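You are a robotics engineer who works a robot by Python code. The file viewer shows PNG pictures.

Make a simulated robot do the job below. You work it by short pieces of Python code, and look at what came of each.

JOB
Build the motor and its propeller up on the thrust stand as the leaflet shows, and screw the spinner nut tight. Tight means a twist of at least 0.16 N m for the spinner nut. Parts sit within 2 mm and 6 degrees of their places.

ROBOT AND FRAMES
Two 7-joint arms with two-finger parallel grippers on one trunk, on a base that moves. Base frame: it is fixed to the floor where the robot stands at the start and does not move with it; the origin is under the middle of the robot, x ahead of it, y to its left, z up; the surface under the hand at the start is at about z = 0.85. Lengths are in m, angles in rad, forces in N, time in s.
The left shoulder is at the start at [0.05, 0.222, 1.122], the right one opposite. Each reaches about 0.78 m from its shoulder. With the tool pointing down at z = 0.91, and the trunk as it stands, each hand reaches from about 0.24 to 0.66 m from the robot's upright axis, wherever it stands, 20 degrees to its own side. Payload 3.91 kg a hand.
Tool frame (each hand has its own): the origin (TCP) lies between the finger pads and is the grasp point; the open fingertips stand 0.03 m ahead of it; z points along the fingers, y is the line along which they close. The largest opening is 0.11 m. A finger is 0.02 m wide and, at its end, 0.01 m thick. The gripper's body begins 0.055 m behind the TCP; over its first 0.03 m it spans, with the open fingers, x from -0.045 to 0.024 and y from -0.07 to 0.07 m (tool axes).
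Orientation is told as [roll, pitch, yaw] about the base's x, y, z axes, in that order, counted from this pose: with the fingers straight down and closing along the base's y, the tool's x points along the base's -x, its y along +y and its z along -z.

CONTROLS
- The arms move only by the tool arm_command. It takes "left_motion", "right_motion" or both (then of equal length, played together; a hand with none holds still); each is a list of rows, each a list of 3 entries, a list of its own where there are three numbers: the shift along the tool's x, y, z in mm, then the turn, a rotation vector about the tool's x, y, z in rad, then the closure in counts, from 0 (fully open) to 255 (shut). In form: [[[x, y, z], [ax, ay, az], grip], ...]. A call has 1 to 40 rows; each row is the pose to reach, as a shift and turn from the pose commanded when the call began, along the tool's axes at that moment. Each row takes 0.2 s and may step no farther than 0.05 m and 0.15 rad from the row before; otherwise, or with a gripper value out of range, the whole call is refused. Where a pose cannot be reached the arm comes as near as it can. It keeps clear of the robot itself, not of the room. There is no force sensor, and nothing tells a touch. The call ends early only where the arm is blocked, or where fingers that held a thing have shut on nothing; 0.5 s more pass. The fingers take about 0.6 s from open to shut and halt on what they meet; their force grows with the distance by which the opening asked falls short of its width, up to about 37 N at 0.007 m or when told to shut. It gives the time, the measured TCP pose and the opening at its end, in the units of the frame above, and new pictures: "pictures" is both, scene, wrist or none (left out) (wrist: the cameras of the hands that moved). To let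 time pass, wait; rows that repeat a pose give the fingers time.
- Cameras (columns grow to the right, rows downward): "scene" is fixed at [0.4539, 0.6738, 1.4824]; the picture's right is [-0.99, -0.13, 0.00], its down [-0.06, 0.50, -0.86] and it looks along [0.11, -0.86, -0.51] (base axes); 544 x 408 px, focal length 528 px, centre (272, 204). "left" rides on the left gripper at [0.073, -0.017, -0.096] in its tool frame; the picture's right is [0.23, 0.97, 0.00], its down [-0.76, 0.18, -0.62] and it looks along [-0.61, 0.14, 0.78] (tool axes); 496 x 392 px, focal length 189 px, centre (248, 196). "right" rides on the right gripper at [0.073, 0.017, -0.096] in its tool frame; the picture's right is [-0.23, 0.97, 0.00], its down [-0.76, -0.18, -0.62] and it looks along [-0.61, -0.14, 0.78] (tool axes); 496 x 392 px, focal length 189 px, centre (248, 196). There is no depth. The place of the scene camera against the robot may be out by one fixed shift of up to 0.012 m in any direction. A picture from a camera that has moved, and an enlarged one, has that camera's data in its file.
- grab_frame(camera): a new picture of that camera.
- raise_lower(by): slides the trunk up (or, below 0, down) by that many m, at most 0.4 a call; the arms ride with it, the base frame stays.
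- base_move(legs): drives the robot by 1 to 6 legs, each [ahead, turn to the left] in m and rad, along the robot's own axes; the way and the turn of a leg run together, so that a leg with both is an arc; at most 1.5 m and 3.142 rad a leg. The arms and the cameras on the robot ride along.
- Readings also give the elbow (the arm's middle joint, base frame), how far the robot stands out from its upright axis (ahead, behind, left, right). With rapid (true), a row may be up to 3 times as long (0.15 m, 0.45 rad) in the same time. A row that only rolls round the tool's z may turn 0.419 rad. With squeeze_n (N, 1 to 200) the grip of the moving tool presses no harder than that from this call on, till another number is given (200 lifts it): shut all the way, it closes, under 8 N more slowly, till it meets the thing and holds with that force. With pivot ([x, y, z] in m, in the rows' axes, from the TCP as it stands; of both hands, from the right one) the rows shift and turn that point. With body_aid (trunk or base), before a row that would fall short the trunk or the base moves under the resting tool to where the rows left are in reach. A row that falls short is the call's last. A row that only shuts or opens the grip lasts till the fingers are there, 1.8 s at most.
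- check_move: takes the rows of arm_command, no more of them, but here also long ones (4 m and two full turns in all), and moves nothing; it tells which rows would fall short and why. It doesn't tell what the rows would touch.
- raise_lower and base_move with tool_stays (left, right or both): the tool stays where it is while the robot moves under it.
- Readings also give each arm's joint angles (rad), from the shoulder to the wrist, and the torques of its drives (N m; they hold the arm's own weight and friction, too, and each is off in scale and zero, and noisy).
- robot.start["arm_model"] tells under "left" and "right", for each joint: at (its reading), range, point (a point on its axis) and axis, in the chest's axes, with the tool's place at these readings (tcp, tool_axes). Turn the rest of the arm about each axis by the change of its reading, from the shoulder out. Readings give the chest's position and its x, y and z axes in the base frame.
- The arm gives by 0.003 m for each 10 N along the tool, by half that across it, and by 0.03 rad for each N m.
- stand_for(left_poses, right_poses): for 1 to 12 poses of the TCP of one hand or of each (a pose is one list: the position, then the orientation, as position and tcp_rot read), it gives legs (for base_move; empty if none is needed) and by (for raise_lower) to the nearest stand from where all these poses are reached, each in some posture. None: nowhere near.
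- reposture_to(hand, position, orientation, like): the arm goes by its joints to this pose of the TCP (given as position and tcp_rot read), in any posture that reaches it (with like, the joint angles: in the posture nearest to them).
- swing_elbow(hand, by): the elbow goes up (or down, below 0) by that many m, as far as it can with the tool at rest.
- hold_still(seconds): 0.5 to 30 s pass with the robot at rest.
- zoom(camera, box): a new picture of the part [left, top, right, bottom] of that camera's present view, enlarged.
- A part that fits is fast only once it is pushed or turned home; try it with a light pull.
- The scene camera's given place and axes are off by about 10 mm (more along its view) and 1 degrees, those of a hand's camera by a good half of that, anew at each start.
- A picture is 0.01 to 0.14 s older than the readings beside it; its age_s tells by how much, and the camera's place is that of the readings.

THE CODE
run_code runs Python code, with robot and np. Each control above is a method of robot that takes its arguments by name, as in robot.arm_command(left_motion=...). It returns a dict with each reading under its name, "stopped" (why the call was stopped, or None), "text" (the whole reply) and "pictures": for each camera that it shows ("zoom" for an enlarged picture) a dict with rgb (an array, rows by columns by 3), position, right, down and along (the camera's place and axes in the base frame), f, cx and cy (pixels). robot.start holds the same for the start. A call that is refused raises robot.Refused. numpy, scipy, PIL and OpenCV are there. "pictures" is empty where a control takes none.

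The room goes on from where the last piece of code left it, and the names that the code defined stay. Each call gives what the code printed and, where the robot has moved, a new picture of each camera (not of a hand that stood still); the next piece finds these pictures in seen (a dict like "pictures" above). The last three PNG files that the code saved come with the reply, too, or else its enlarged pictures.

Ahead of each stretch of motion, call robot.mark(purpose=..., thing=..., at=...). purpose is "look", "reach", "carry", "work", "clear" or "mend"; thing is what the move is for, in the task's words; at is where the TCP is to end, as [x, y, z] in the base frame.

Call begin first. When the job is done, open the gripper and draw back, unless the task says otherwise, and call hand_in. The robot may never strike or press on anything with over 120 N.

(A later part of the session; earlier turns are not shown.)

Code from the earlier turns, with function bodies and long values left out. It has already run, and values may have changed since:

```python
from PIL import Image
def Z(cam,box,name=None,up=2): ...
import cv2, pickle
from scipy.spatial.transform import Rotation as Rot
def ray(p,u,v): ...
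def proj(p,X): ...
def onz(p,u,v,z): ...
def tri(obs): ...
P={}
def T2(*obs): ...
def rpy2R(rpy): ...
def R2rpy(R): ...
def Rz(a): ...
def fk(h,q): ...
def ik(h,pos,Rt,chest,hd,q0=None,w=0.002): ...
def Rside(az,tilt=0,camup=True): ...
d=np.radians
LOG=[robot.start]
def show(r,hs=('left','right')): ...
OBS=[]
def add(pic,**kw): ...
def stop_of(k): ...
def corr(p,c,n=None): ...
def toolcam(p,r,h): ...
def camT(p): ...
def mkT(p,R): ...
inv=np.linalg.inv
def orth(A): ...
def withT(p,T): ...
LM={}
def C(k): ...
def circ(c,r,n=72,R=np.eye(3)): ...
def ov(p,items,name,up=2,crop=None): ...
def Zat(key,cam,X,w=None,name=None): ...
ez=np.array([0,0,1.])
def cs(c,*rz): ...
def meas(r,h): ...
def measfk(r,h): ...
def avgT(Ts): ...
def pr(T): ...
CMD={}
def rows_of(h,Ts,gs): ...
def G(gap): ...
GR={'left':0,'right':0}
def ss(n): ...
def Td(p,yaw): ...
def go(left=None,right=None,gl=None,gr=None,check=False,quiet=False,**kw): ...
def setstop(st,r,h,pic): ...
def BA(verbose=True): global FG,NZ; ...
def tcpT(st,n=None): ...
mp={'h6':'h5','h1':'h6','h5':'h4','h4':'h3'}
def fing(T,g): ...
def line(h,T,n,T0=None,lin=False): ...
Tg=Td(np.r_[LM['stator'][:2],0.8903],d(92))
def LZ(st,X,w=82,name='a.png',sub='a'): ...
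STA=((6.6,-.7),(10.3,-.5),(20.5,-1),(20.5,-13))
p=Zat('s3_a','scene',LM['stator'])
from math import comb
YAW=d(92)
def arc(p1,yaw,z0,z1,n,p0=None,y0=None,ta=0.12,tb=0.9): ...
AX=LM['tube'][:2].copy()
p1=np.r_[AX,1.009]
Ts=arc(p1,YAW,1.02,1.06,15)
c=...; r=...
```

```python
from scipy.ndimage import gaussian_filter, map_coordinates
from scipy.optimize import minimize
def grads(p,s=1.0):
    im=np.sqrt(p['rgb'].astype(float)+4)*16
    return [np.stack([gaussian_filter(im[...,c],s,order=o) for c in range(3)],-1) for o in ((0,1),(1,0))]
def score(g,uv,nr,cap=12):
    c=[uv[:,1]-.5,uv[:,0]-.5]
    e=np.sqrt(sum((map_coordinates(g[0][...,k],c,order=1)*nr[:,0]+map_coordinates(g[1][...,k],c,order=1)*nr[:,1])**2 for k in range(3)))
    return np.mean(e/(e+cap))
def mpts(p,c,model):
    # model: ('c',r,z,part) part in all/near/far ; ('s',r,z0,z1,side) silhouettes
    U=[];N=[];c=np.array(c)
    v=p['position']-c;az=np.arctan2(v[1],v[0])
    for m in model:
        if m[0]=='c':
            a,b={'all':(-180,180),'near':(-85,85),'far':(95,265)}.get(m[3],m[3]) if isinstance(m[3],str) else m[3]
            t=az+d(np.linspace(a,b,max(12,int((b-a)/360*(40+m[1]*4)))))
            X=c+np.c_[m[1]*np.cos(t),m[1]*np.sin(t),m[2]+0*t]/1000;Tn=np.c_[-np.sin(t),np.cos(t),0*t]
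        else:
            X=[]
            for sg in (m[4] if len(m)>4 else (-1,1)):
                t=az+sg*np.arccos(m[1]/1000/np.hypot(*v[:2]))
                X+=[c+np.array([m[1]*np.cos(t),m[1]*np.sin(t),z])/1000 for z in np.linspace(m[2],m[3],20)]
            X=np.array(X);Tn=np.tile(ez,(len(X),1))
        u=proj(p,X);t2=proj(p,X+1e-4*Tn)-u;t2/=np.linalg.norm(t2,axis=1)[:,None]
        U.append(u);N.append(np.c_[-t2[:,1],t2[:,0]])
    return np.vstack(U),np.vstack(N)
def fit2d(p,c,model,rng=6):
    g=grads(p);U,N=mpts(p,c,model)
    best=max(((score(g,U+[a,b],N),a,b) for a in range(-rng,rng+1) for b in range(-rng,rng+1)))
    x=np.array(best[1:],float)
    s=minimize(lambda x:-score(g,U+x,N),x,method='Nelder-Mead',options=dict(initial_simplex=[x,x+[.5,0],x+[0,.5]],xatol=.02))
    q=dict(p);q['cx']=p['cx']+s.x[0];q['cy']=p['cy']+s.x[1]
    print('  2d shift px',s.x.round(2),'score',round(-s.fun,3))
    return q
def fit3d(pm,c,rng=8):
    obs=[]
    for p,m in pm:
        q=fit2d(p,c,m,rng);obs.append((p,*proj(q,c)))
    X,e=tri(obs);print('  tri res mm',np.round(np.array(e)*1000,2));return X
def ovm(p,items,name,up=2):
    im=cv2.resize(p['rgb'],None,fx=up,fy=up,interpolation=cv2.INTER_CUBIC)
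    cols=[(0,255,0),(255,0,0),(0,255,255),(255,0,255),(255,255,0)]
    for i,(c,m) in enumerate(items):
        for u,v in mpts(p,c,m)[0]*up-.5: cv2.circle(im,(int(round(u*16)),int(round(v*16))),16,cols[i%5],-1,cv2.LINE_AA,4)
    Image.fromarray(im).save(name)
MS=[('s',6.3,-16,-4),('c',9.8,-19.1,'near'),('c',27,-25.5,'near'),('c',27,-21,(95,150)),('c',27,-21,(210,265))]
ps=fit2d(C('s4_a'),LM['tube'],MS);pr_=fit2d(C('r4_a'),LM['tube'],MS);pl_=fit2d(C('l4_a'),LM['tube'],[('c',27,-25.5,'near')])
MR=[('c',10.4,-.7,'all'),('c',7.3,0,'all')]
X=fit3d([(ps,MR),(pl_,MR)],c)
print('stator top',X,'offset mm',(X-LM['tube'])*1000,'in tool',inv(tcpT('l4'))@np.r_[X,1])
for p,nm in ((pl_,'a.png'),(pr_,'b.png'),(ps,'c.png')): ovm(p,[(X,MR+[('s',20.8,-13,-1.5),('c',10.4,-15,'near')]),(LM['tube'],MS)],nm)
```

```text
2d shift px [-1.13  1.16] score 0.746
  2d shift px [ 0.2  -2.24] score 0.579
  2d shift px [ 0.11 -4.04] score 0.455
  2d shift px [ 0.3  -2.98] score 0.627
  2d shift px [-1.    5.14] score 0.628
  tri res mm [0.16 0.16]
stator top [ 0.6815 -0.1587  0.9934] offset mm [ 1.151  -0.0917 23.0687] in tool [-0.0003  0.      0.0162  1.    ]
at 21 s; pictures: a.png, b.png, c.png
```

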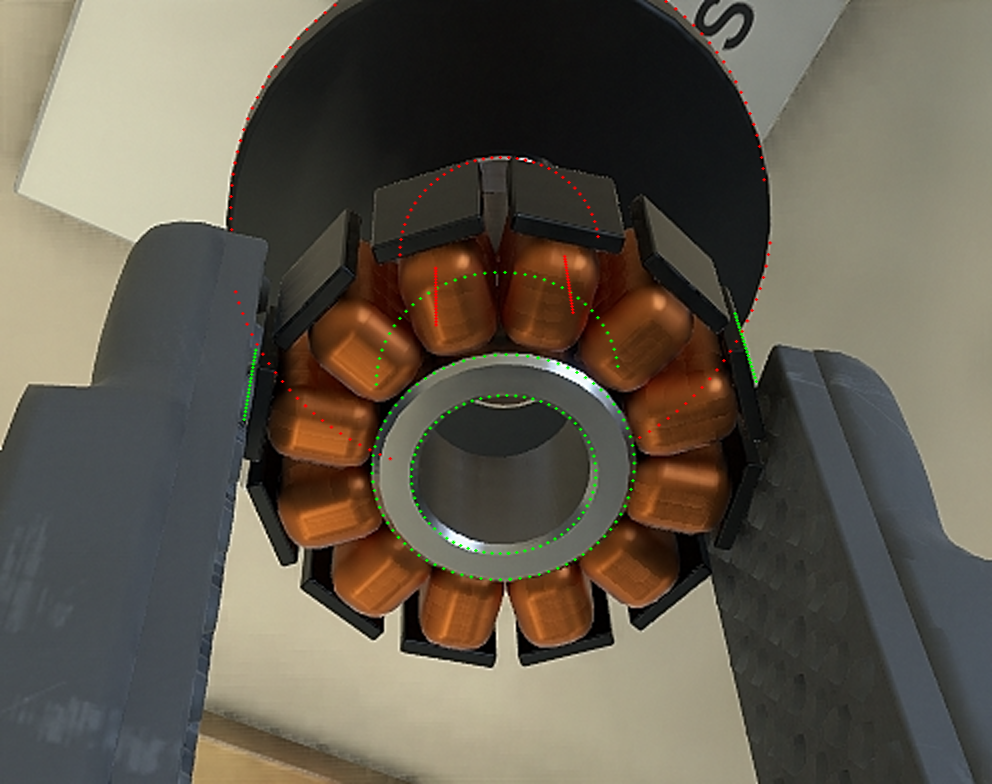

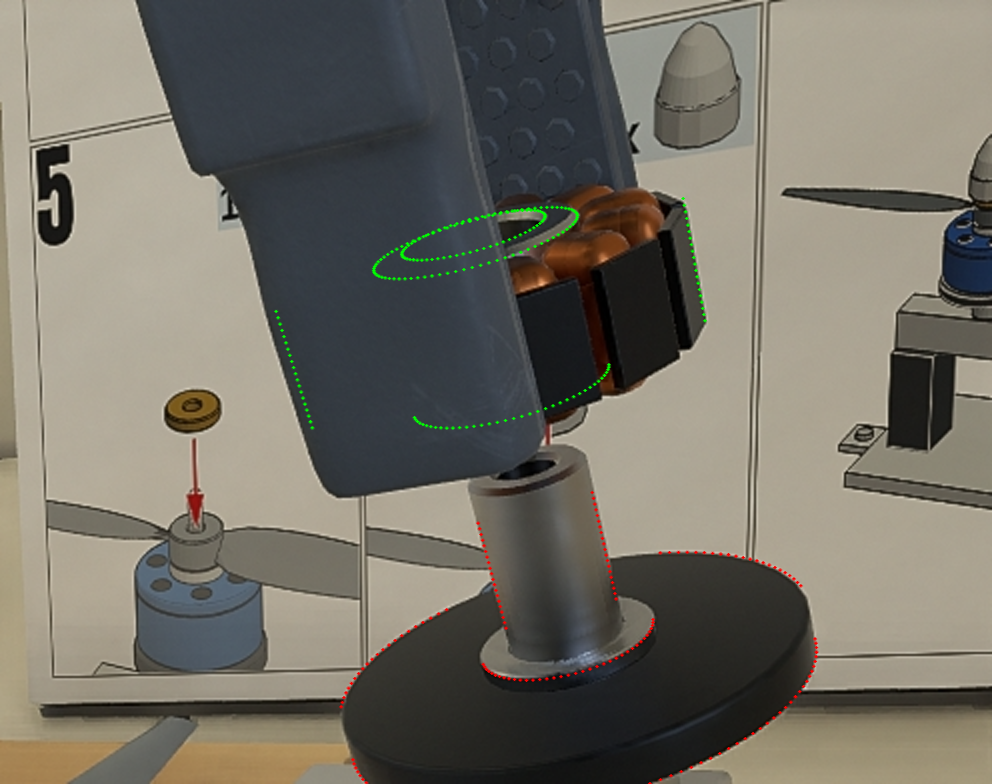

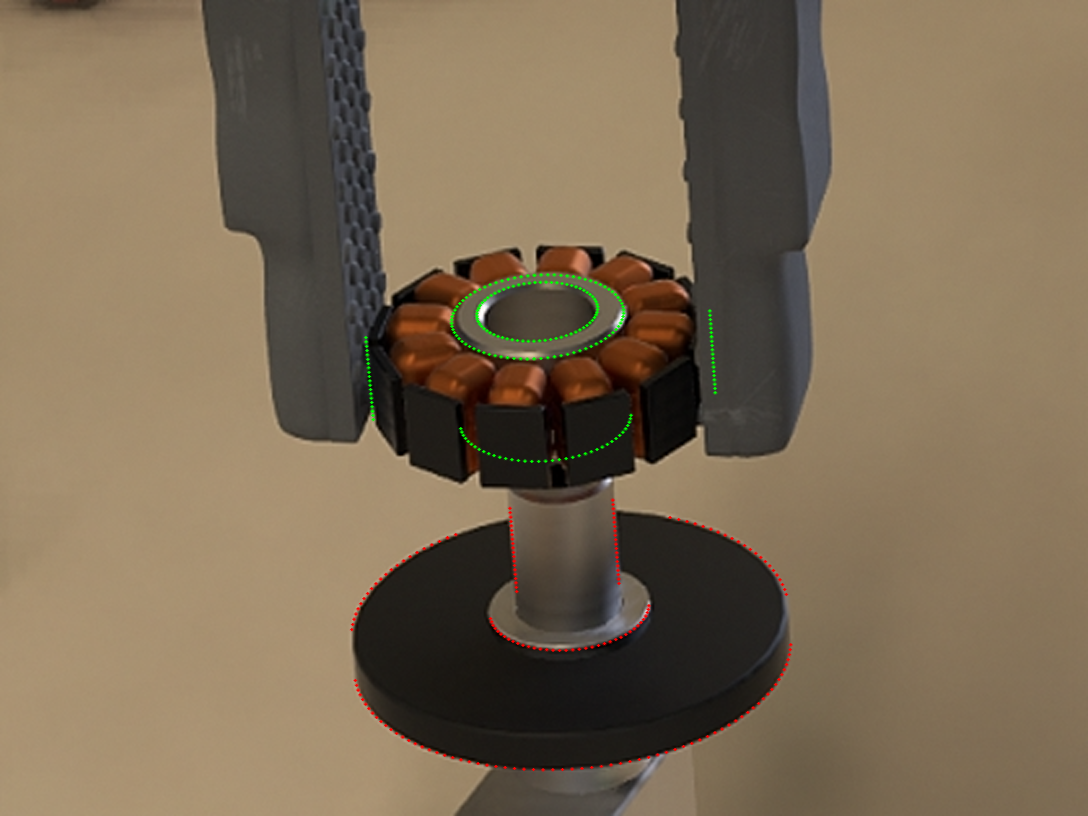

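```python
CMD['left']=tcpT('l4')
inh=(inv(tcpT('l4'))@np.r_[X,1])[:3]
def Tpart(pos,yaw=None,inh_=None):
    T=Td([0,0,0],YAW if yaw is None else yaw);T[:3,3]=np.array(pos)-T[:3,:3]@(inh if inh_ is None else inh_);return T
TB=LM['tube'].copy()
zs=[21.5,19.5,17,14.5,11.5,8,4,0,-3,-5.5,-7.5,-8.5]
Ts=[Tpart(TB+ez*z/1000) for z in zs]
robot.mark(purpose='work',thing='stator',at=Ts[-1][:3,3].tolist())
r=go(Ts)
def three(n,X,wl=110,wr=100,ws=70):
    LZ('l%d'%n,X,wl);LZ('r%d'%n,X,wr);Zat('s%d_a'%n,'scene',X,ws)
    return C('l%d_a'%n),C('r%d_a'%n),C('s%d_a'%n)
pl_,pr_,ps=three(5,TB-ez*.008)
MD=[('c',27,-25.5,'near'),('s',27,-25,-21.5)]
ps=fit2d(ps,TB,MD);pr_=fit2d(pr_,TB,MD)
X=fit3d([(ps,MR),(pl_,MR)],TB-ez*.004)
print((X-TB)*1000,inv(tcpT('l5'))@np.r_[X,1],pr(tcpT('l5')))
for p,nm in ((pl_,'a.png'),(pr_,'b.png'),(ps,'c.png')): ovm(p,[(X,MR),(TB,MD)],nm)
```

```text
stopped: None t 23.2 chest [0.2161, -0.0177, 1.1927]
left [0.6814, -0.1586, 0.982] [-0.004, -0.001, 1.599] gap 0.0411 
   q [1.798, -0.084, -2.012, 1.133, -1.157, 1.269, -0.265] 
   tq [9.73, 0.76, 3.09, -1.89, -0.3, -0.54, 0.02] elbow [0.5832, 0.1001, 1.2517]
left cmd [ 0.6804 -0.159   0.978   0.      0.      1.6057] fk [ 0.6808 -0.1588  0.9835 -0.004  -0.0003  1.6023]
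  2d shift px [-0.77  0.91] score 0.662
  2d shift px [ 0.65 -1.97] score 0.766
  2d shift px [-0.52 -2.5 ] score 0.567
  2d shift px [-3.73 -2.9 ] score 0.625
  tri res mm [0.27 0.27]
[ 0.5194 -0.6099 -3.713 ] [0.0006 0.0001 0.0162 1.    ] [ 0.6809 -0.1586  0.9828 -0.0042 -0.0007  1.6008]
at 23 s; pictures: scene, right, left, a.png, b.png, c.png
```

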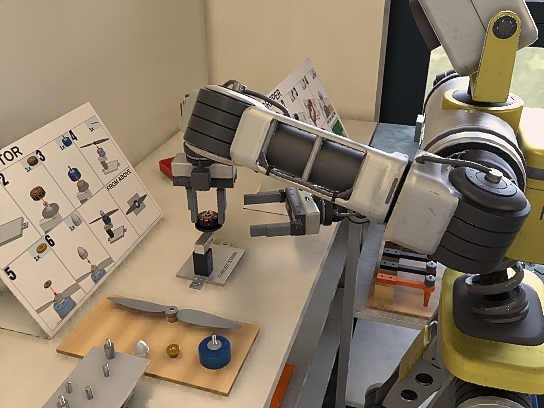

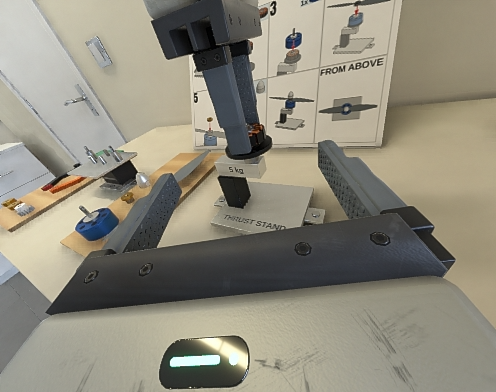

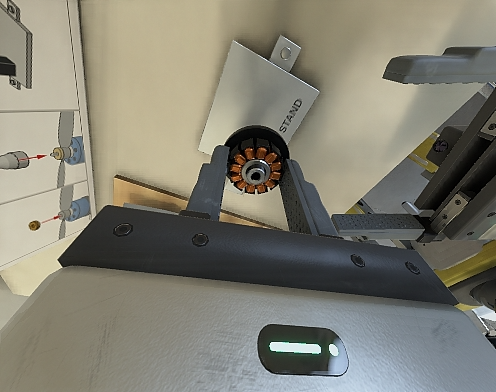

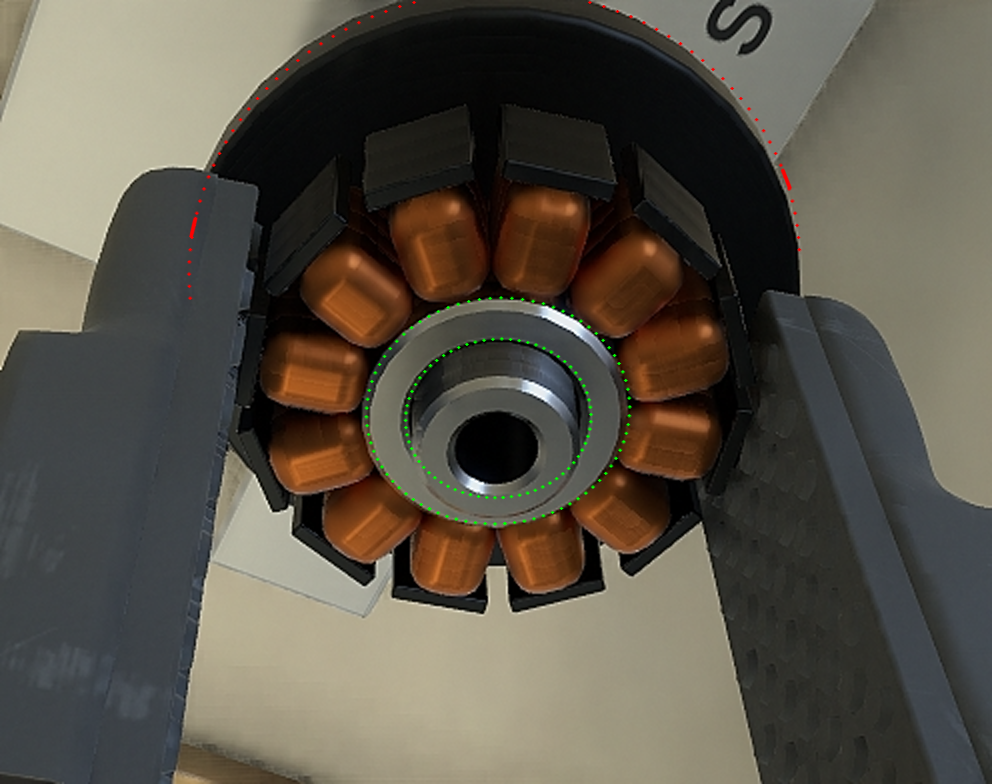

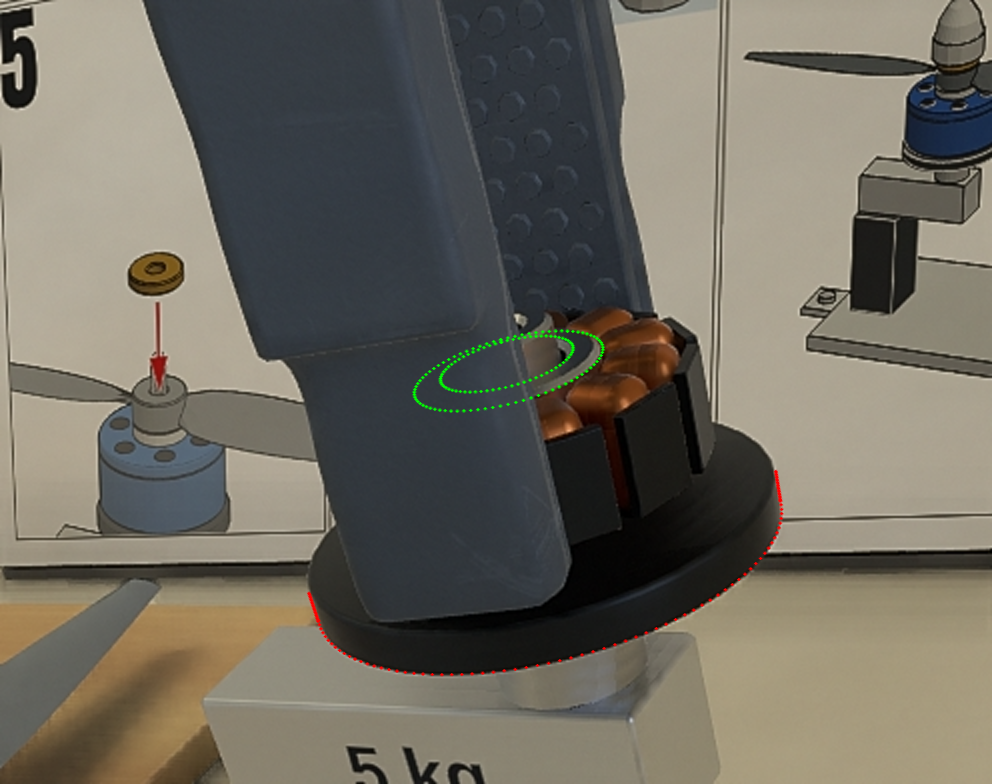

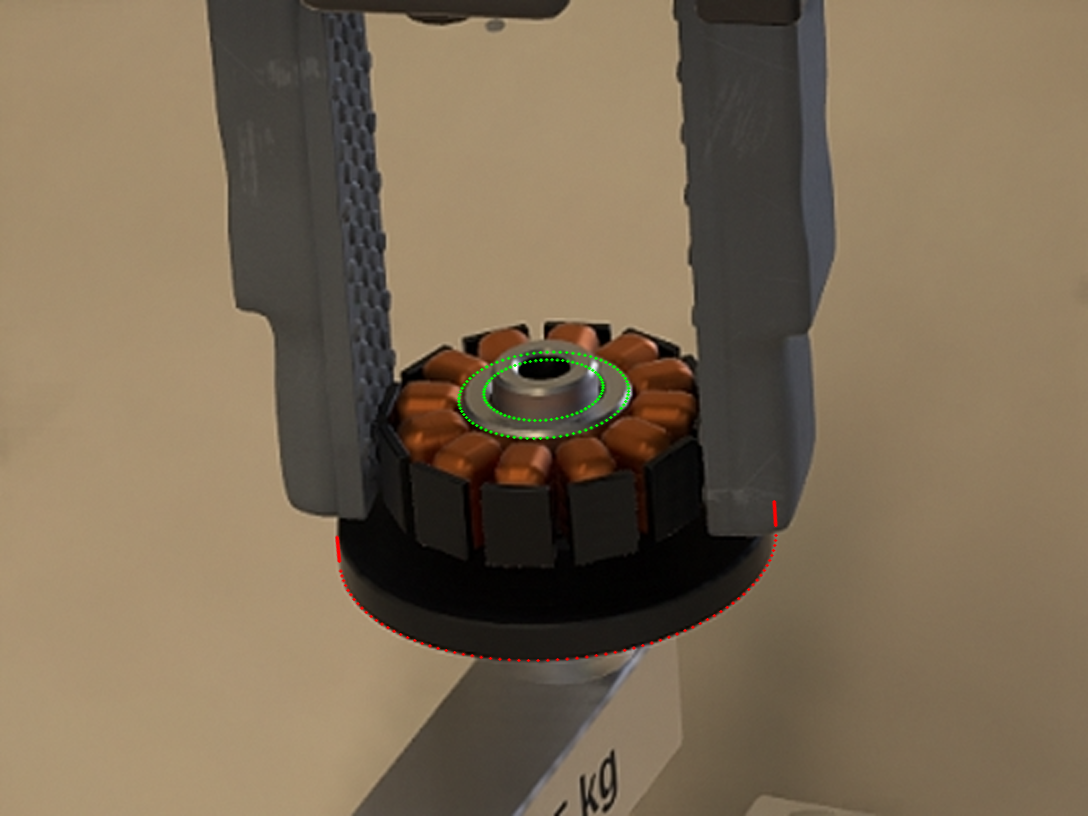

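```python
Ts=[Tpart(TB+ez*z/1000) for z in (-10.5,-12.5,-13)]
robot.mark(purpose='work',thing='stator',at=Ts[-1][:3,3].tolist())
r=go(Ts)
ps=Zat('s6_a','scene',TB-ez*.008,70);fit2d(ps,TB-ez*.004,MR);fit2d(C('s5_a'),TB-ez*.004,MR)
Ts=[Tpart(TB+ez*z/1000) for z in (-9,-4.5,-2,-1.3)]
robot.mark(purpose='work',thing='stator',at=Ts[-1][:3,3].tolist())
r=go(Ts)
ps=Zat('s7_a','scene',TB-ez*.008,70,'a.png');fit2d(ps,TB-ez*.004,MR)
```

```text
stopped: None t 23.9 chest [0.2136, -0.0185, 1.1922]
left [0.6814, -0.1585, 0.982] [-0.005, 0.001, 1.603] gap 0.0411 
   q [1.796, -0.084, -2.012, 1.131, -1.159, 1.267, -0.267] 
   tq [6.86, -0.29, 1.62, -1.33, -0.28, -0.67, 0.02] elbow [0.5829, 0.1007, 1.2472]
left cmd [ 0.6804 -0.159   0.9735  0.      0.      1.6057] fk [ 0.6792 -0.1599  0.9828 -0.0059  0.0017  1.6014]
  2d shift px [-1.22 -1.4 ] score 0.564
  2d shift px [-1.28 -1.58] score 0.567
stopped: None t 24.9 chest [0.2163, -0.0179, 1.1925]
left [0.6789, -0.159, 0.9859] [-0.004, -0.005, 1.6] gap 0.0411 
   q [1.803, -0.084, -2.009, 1.138, -1.157, 1.276, -0.262] 
   tq [14.76, 1.23, 5.49, -2.24, 0.15, -0.08, 0.08] elbow [0.5823, 0.1023, 1.2517]
left cmd [ 0.6804 -0.159   0.9852  0.      0.      1.6057] fk [ 0.6794 -0.1588  0.9851 -0.0035 -0.0052  1.6002]
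  2d shift px [-0.18 -4.97] score 0.576
at 25 s; pictures: scene, a.png
```

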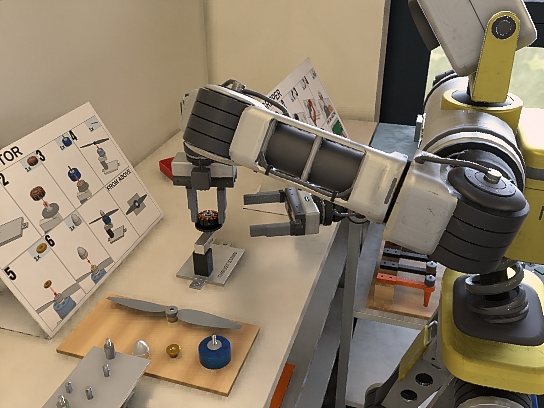

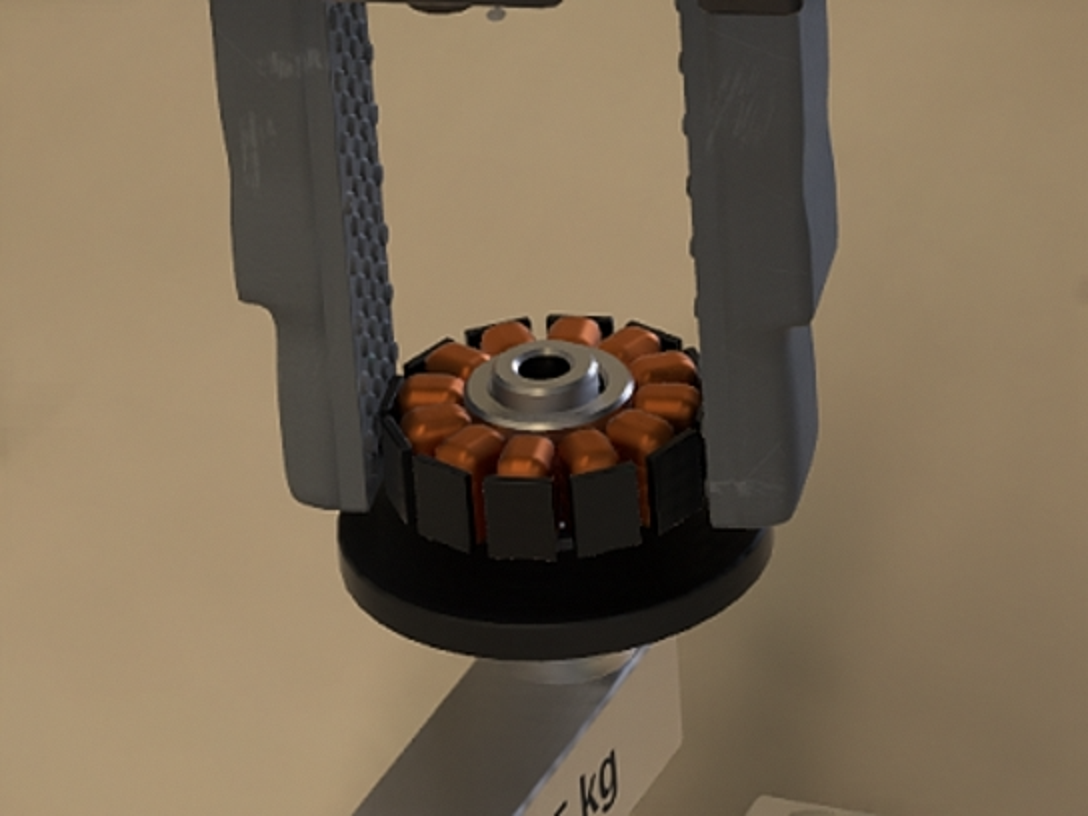

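```python
MT=[('c',3.4,0,'all'),('c',5.6,0,'all')]
MT2=[('c',2.8,-.7,'far'),('c',3.5,0,'all'),('c',5.55,0,'all')]
Xt=fit3d([(C('s5_a'),MT2),(C('l5_a'),MT2)],TB,10)
Xs=fit3d([(C('s5_a'),[('c',10.4,-.7,'near'),('c',9.7,0,'near'),('c',7.3,0,'near')]),(C('l5_a'),[('c',10.4,-.7,'near'),('c',9.7,0,'all'),('c',7.3,0,'near')])],TB-ez*.004,10)
print((Xt-TB)*1000,(Xs-Xt)*1000)
ovm(C('l5_a'),[(Xt,MT2),(Xs,[('c',10.4,-.7,'near'),('c',9.7,0,'all'),('c',7.3,0,'near')])],'a.png',3)
p=C('r2_a');q=fit2d(p,TB,MT2+[('c',6.3,-.7,'near')]);ovm(q,[(TB,MT2+[('c',9.8,-19.1,'all')])],'b.png',6)
im=Image.open('b.png').crop((700,150,1400,800));im.save('b.png')
Z('scene',[68,172,100,200],'c.png')
```

```text
2d shift px [-1.93 -0.47] score 0.6
  2d shift px [-5.66 -2.63] score 0.434
  tri res mm [0.21 0.21]
  2d shift px [-1.16 -1.14] score 0.609
  2d shift px [-3.75 -3.07] score 0.619
  tri res mm [0.17 0.17]
[ 0.7595 -0.251  -0.0867] [-0.1938 -0.1976 -3.909 ]
  2d shift px [ 0.28 -0.8 ] score 0.542
at 25 s; pictures: a.png, b.png, c.png
```

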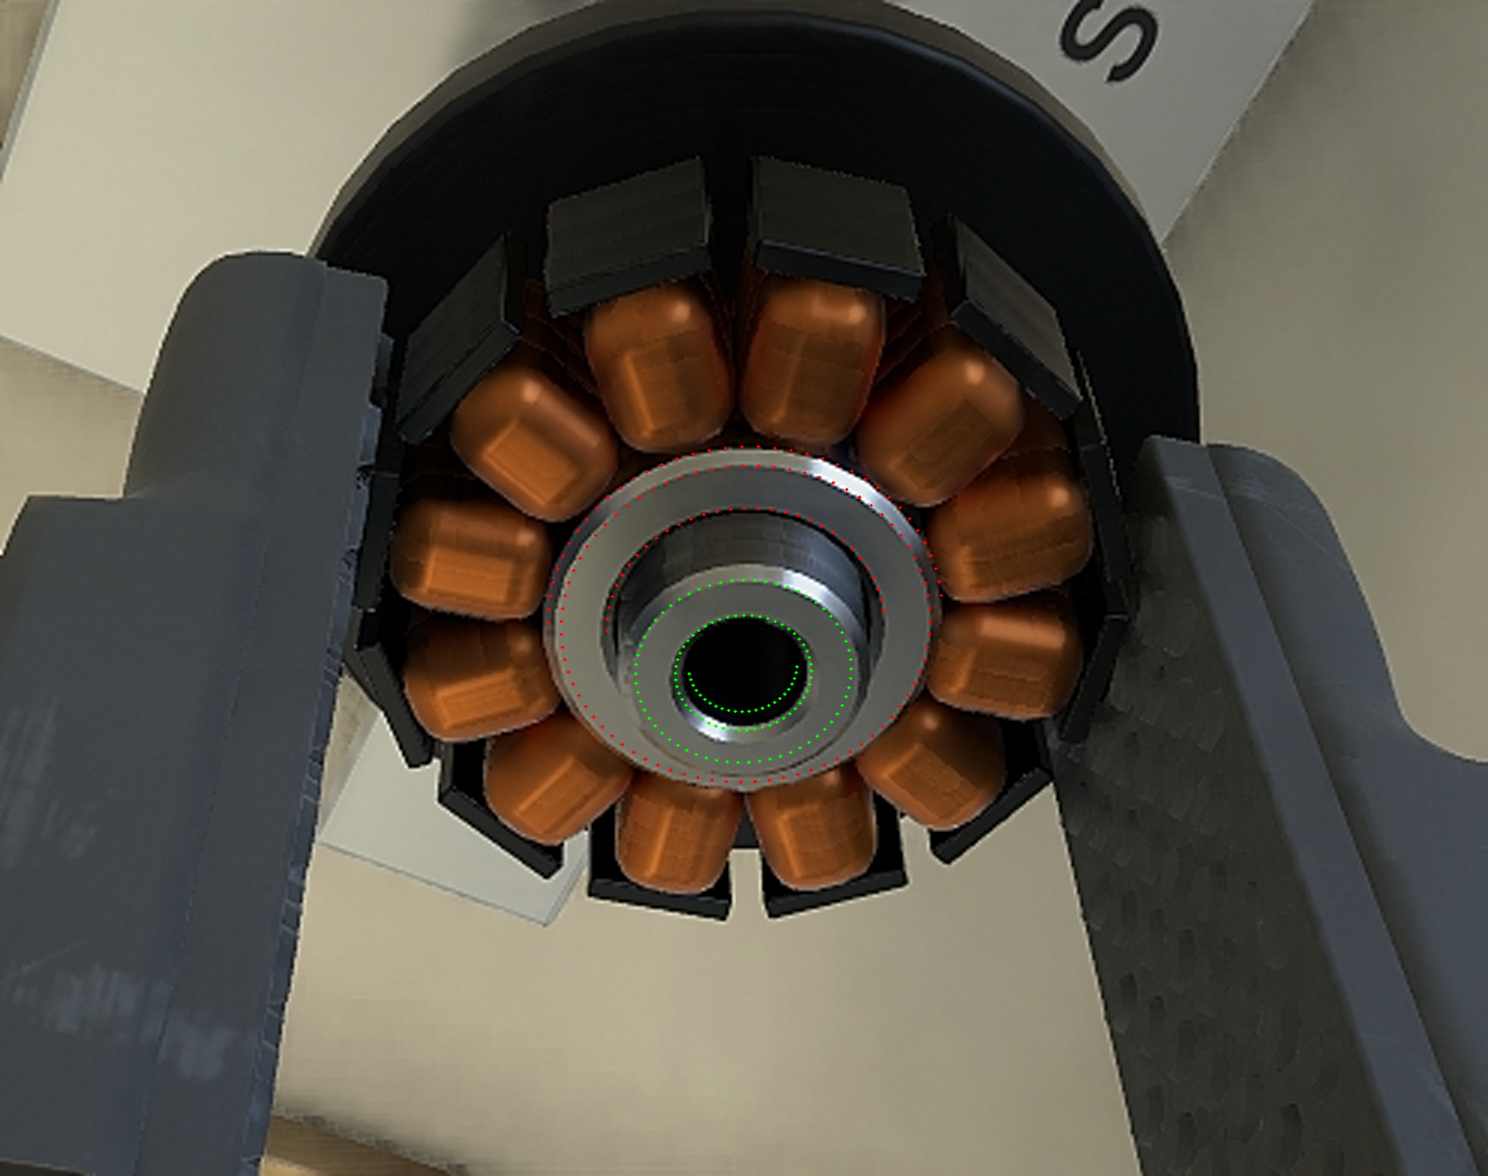

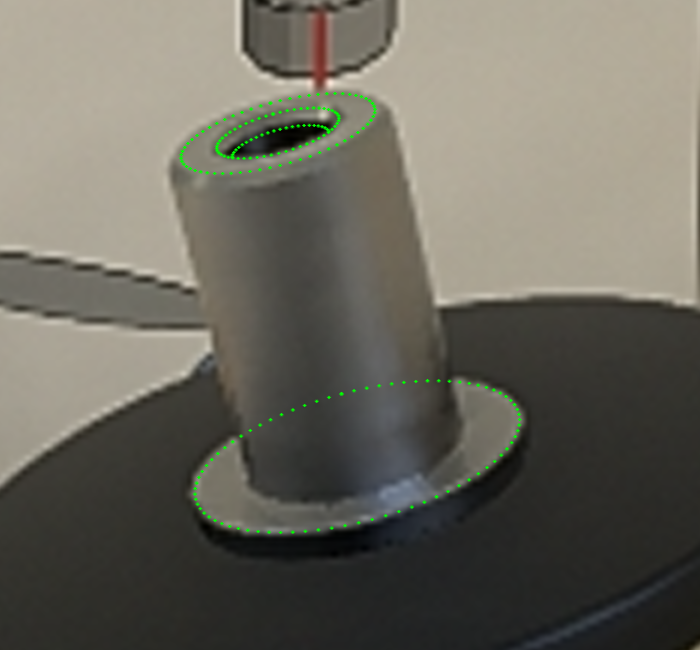

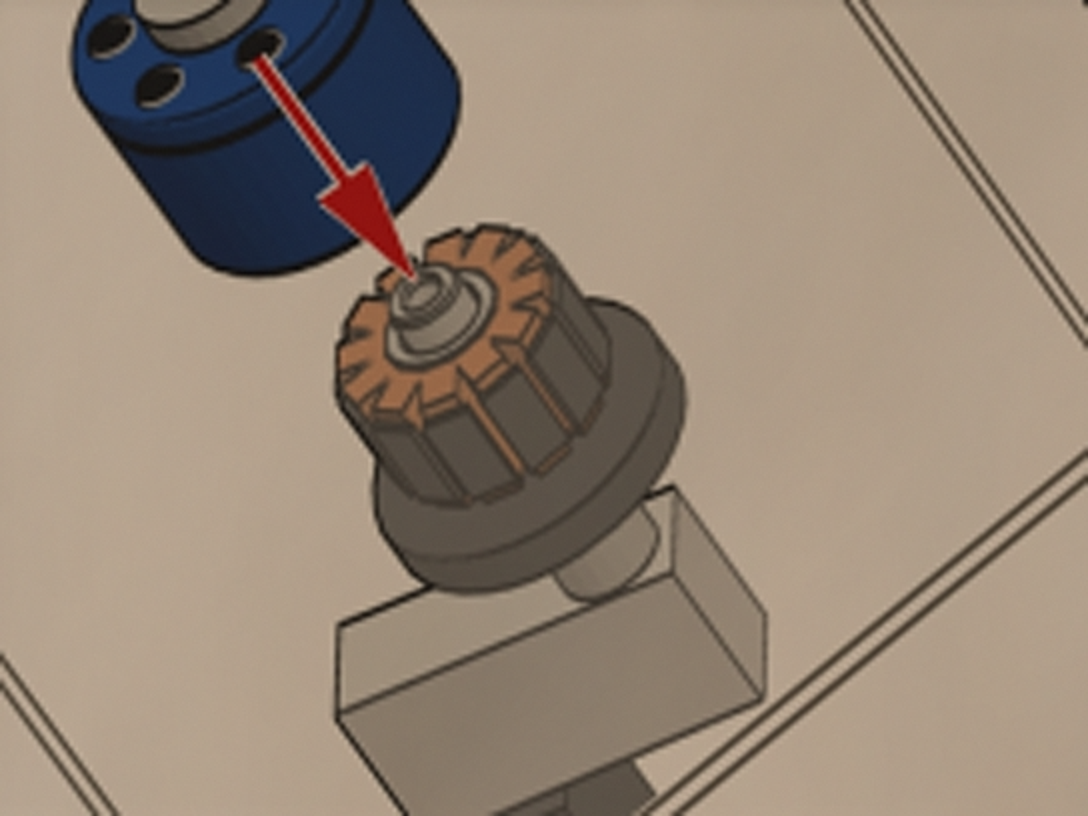

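```python
Ts=[Tpart(TB+np.array([.0005,0,z/1000])) for z in (-4,-7,-9,-5)]
robot.mark(purpose='work',thing='stator',at=Ts[-1][:3,3].tolist())
r=go(Ts,quiet=True)
robot.mark(purpose='clear',thing='stator',at=Ts[-1][:3,3].tolist())
r=go([Ts[-1]],gl=G(.056),quiet=True)
pb=np.r_[LM['boss'][:2],0.8935]
Ts=arc(pb,YAW,1.10,1.03,19)
if go(Ts,check=True):
    robot.mark(purpose='reach',thing='motor bell',at=pb.tolist())
    r=go(Ts,gl=G(.070))
    BELL=[('c',11,0,'all'),('c',25.5,-4.7,'all'),('c',25.5,-28,'near'),('s',3,2,20)]
    p=LZ('l8',LM['boss'],130);ps=Zat('s8_a','scene',LM['boss'],80)
    print('in tool',inv(tcpT('l8'))@np.r_[LM['boss'],1],pr(tcpT('l8')))
    ovm(p,[(LM['boss'],BELL)],'a.png');ov(ps,[fing(tcpT('l8'),r['left_finger_gap'])],'b.png')
    p=LZ('r8',TB-ez*.01,82);ovm(p,[(TB-ez*.004,MR),(TB,MD)],'c.png')
```

```text
every row is in reach
stopped: None t 30.7 chest [0.2162, -0.0179, 1.1923]
left [0.6186, 0.0967, 0.8922] [-0.002, -0.003, 1.6] gap 0.07 
   q [1.772, 0.744, -2.206, 2.014, -1.655, 1.061, -0.122] 
   tq [10.56, -1.34, 5.39, -0.07, -0.13, -0.09, 0.04] elbow [0.5605, 0.3407, 1.2277]
left cmd [0.6182 0.0965 0.8935 0.     0.     1.6057] fk [ 0.6194  0.0969  0.8942 -0.0033 -0.0026  1.6025]
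in tool [0.0004 0.0012 0.0068 1.    ] [ 0.6194  0.097   0.8931 -0.0023 -0.003   1.6009]
at 31 s; pictures: scene, left, a.png, b.png, c.png
```

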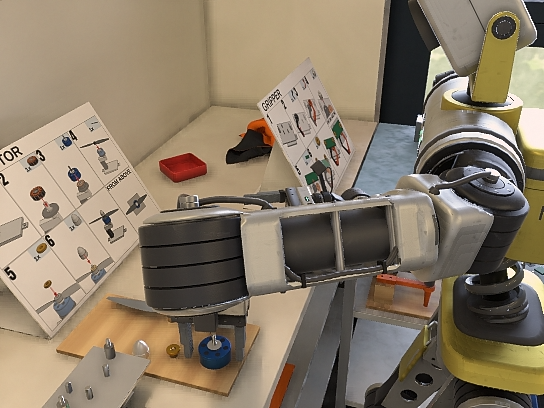

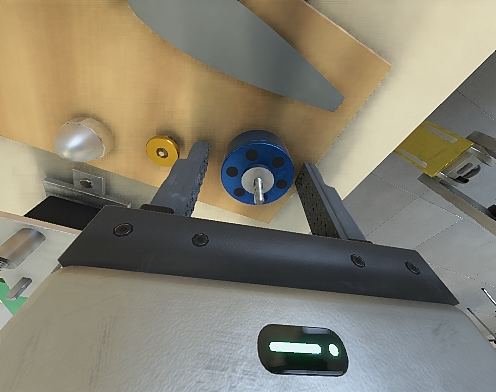

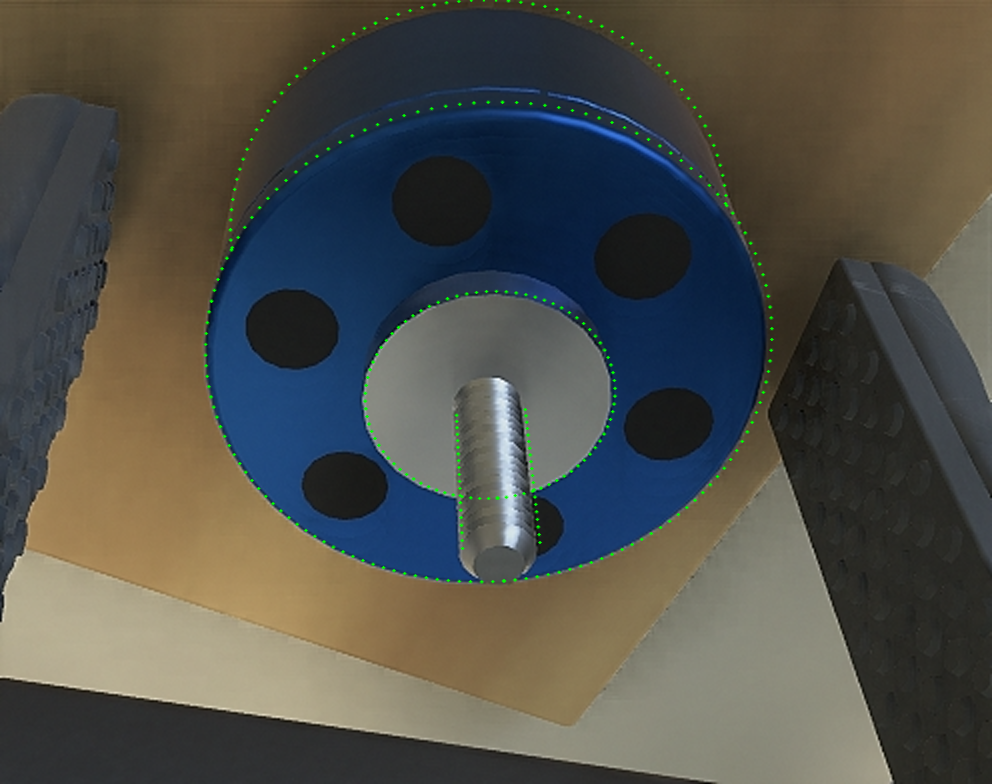

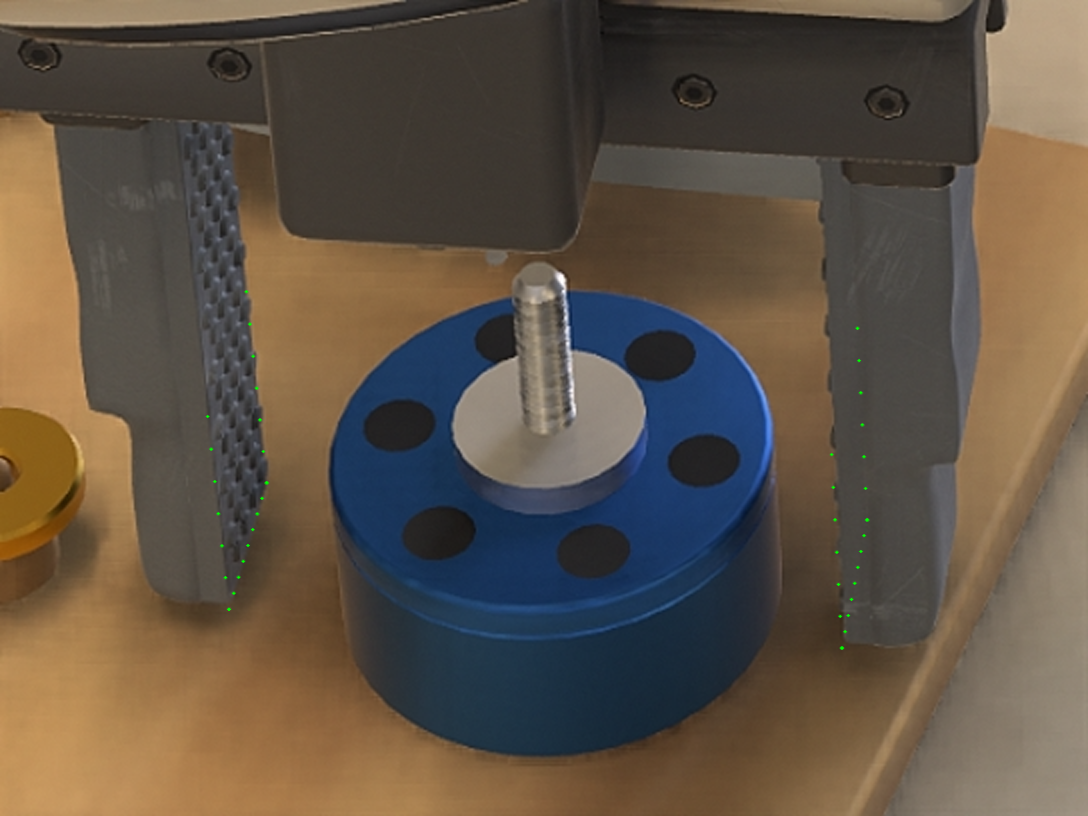

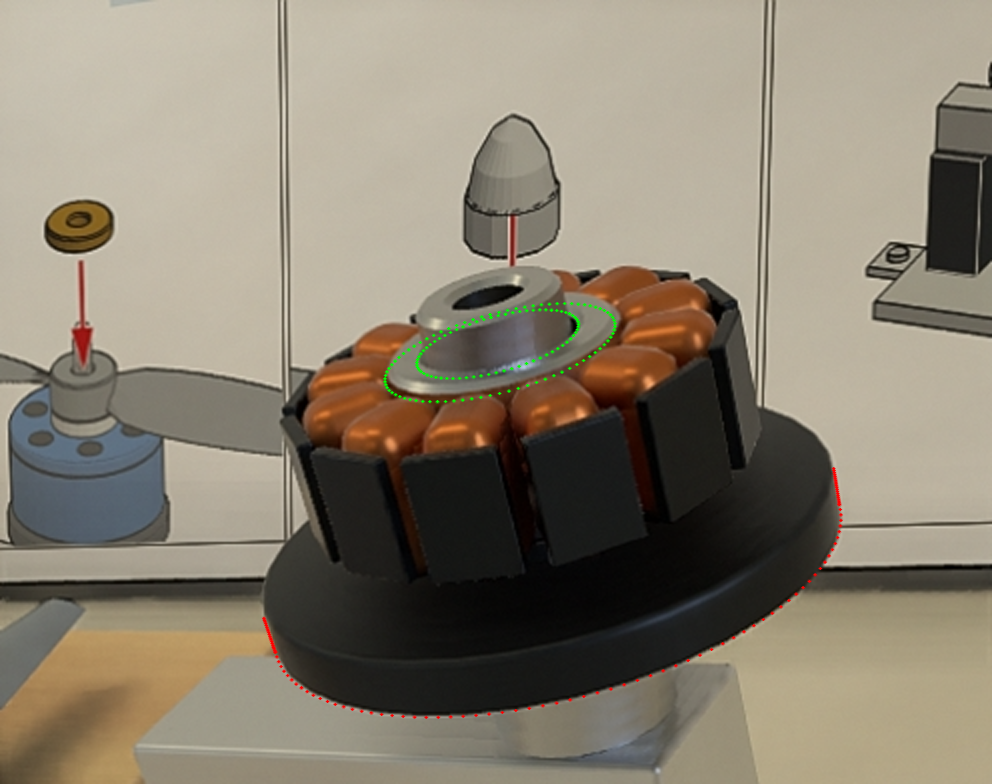

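```python
P['l8_sp']=Z('left',[42,105,128,173],None);P['l8_w']=Z('left',[122,120,204,185],None);setstop('l8',r,'left',P['l8_a'])
P['s8_sp']=Z('scene',[118,328,168,366],None)
robot.mark(purpose='reach',thing='motor bell',at=pb.tolist())
Tg=CMD['left'].copy();Tg[:3,3]+=[-.0008,0,0]
r=go([Tg],gl=255)
p1=np.r_[AX,1.0165]
Ts=arc(p1,YAW,1.06,1.07,15)
if 0.046<r['left_finger_gap']<0.054 and go(Ts,check=True):
    robot.mark(purpose='carry',thing='motor bell',at=p1.tolist())
    r=go(Ts)
    pl_,pr_,ps=three(9,TB+ez*.018,140,150,80)
    c=(tcpT('l9')@[0,0,.0068,1])[:3]
    BELL=[('c',11,0,'all'),('s',25.4,-27,-9),('c',25.4,-27.3,'near'),('s',3,2,20)]
    for p,nm in ((pl_,'a.png'),(pr_,'b.png'),(ps,'c.png')): ovm(p,[(c,BELL),(TB,MD)],nm)
```

```text
stopped: None t 31.6 chest [0.216, -0.018, 1.1923]
left [0.6181, 0.0972, 0.8931] [-0.002, -0.003, 1.6] gap 0.05 
   q [1.77, 0.747, -2.206, 2.018, -1.656, 1.061, -0.122] 
   tq [10.01, -1.04, 4.67, 0.13, -0.25, -0.05, 0.11] elbow [0.5592, 0.3381, 1.2288]
left cmd [0.6174 0.0965 0.8935 0.     0.     1.6057] fk [ 0.6176  0.0973  0.8937 -0.0004 -0.0019  1.6015]
every row is in reach
stopped: None t 35.1 chest [0.2166, -0.0176, 1.1919]
left [0.6792, -0.1586, 1.016] [-0.002, -0.004, 1.6] gap 0.05 
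   q [1.813, -0.056, -1.904, 1.14, -1.199, 1.372, -0.251] 
   tq [15.25, 1.83, 5.43, -2.23, -0.15, -0.12, 0.09] elbow [0.5832, 0.1066, 1.2551]
left cmd [ 0.6804 -0.1586  1.0165  0.      0.      1.6057] fk [ 0.6792 -0.1583  1.0161  0.0011 -0.0024  1.6017]
at 35 s; pictures: scene, left, a.png, b.png, c.png
```

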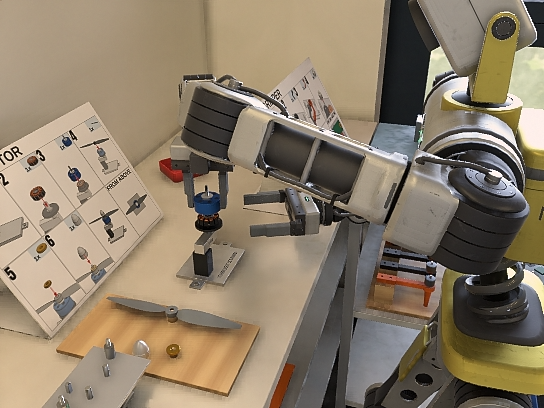

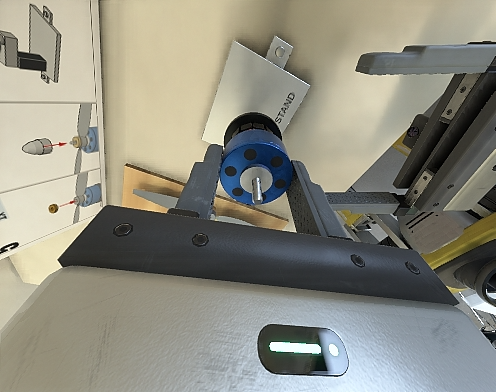

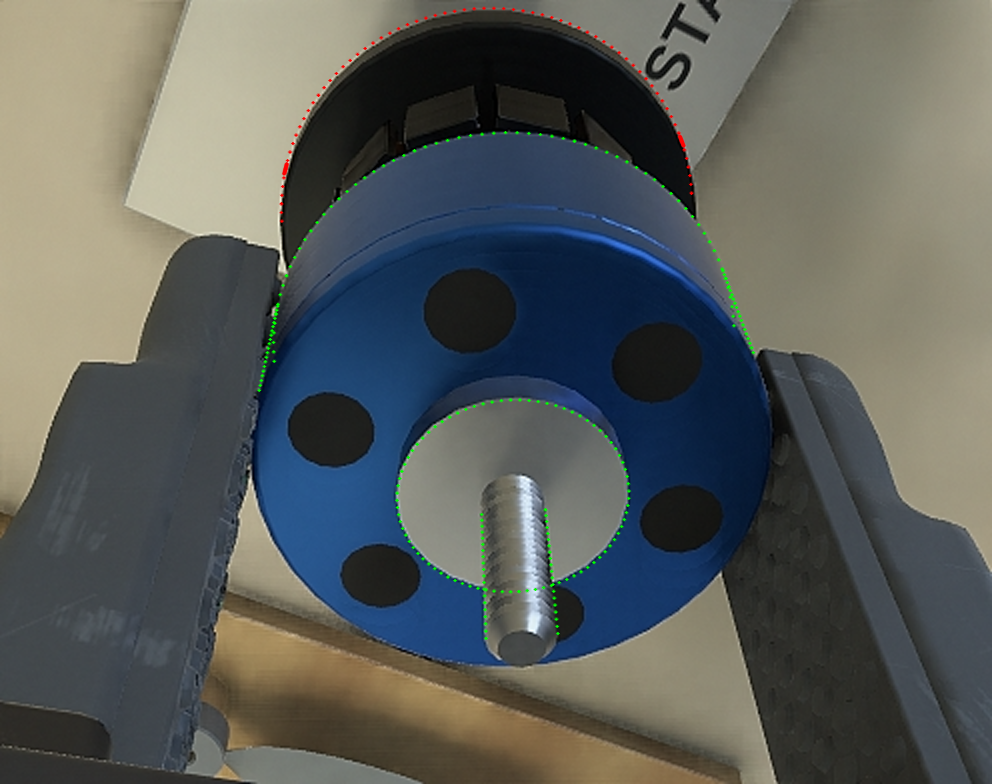

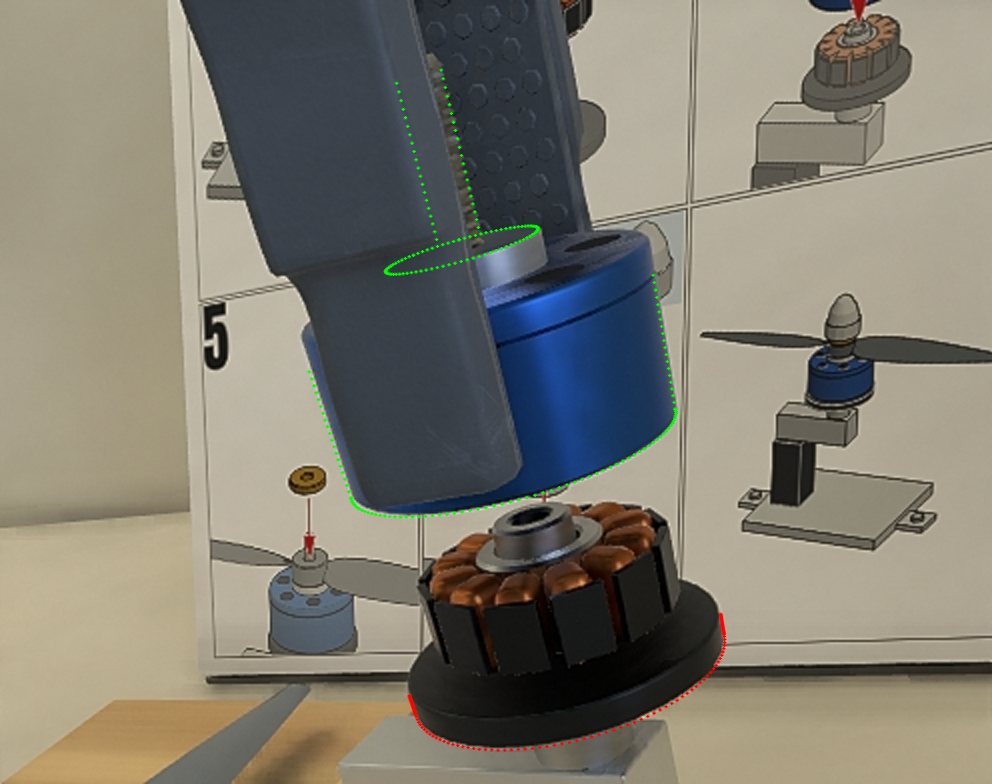

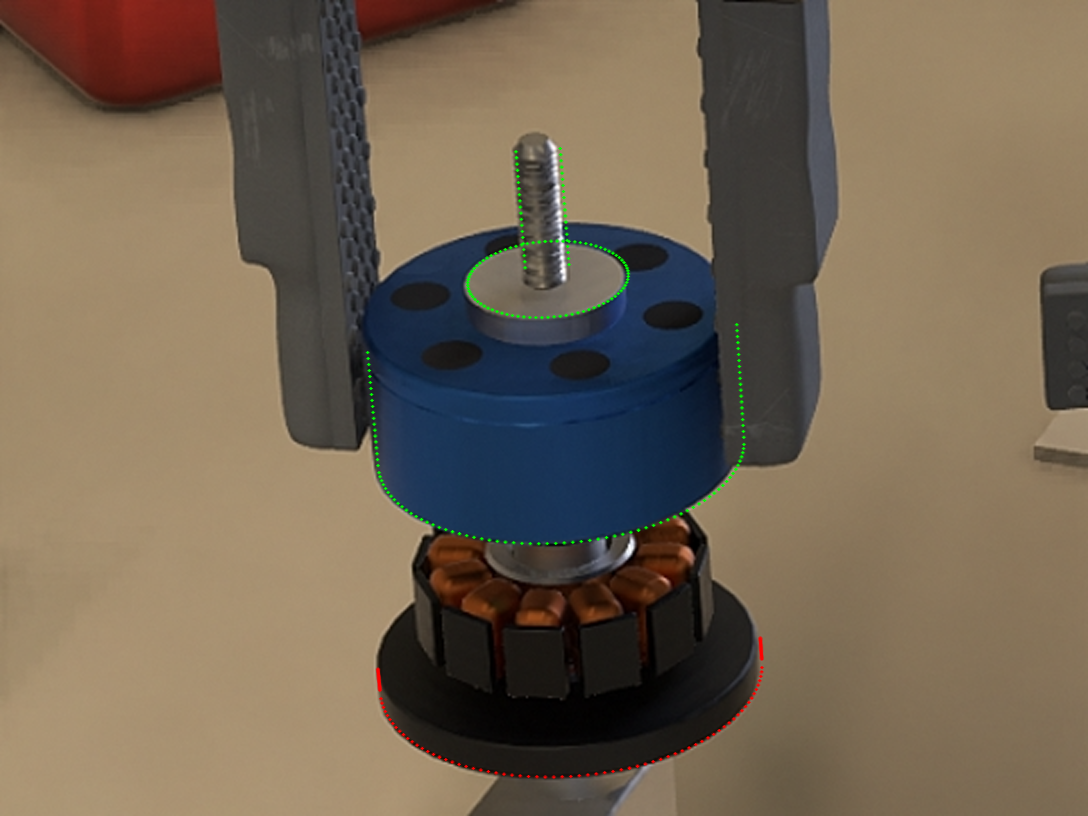

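```python
ps=fit2d(ps,TB,MD);pr_=fit2d(pr_,TB,MD);pl_=fit2d(pl_,TB,MD)
X=fit3d([(ps,BELL),(pl_,BELL[:3]),(pr_,BELL[1:3])],c)
print((X-TB)*1000,inv(tcpT('l9'))@np.r_[X,1],pr(tcpT('l9')))
fit2d(pr_,TB,[('c',3.8,0,'all'),('c',5.8,0,'all'),('s',6.5,-4,-1)])
```

```text
2d shift px [-1.06  0.73] score 0.751
  2d shift px [-0.4  -1.43] score 0.789
  2d shift px [0.48 1.5 ] score 0.81
  2d shift px [-0.73 -0.04] score 0.612
  2d shift px [-0.75 -2.24] score 0.638
  2d shift px [1.27 0.19] score 0.781
  tri res mm [0.03 0.05 0.04]
[-0.8292 -0.267  38.4449] [ 0.0003 -0.0002  0.007   1.    ] [ 0.6793 -0.1586  1.0157 -0.0002 -0.0033  1.6008]
  2d shift px [-0.3  -0.95] score 0.665
at 35 s; pictures: none, as the robot has not moved
```

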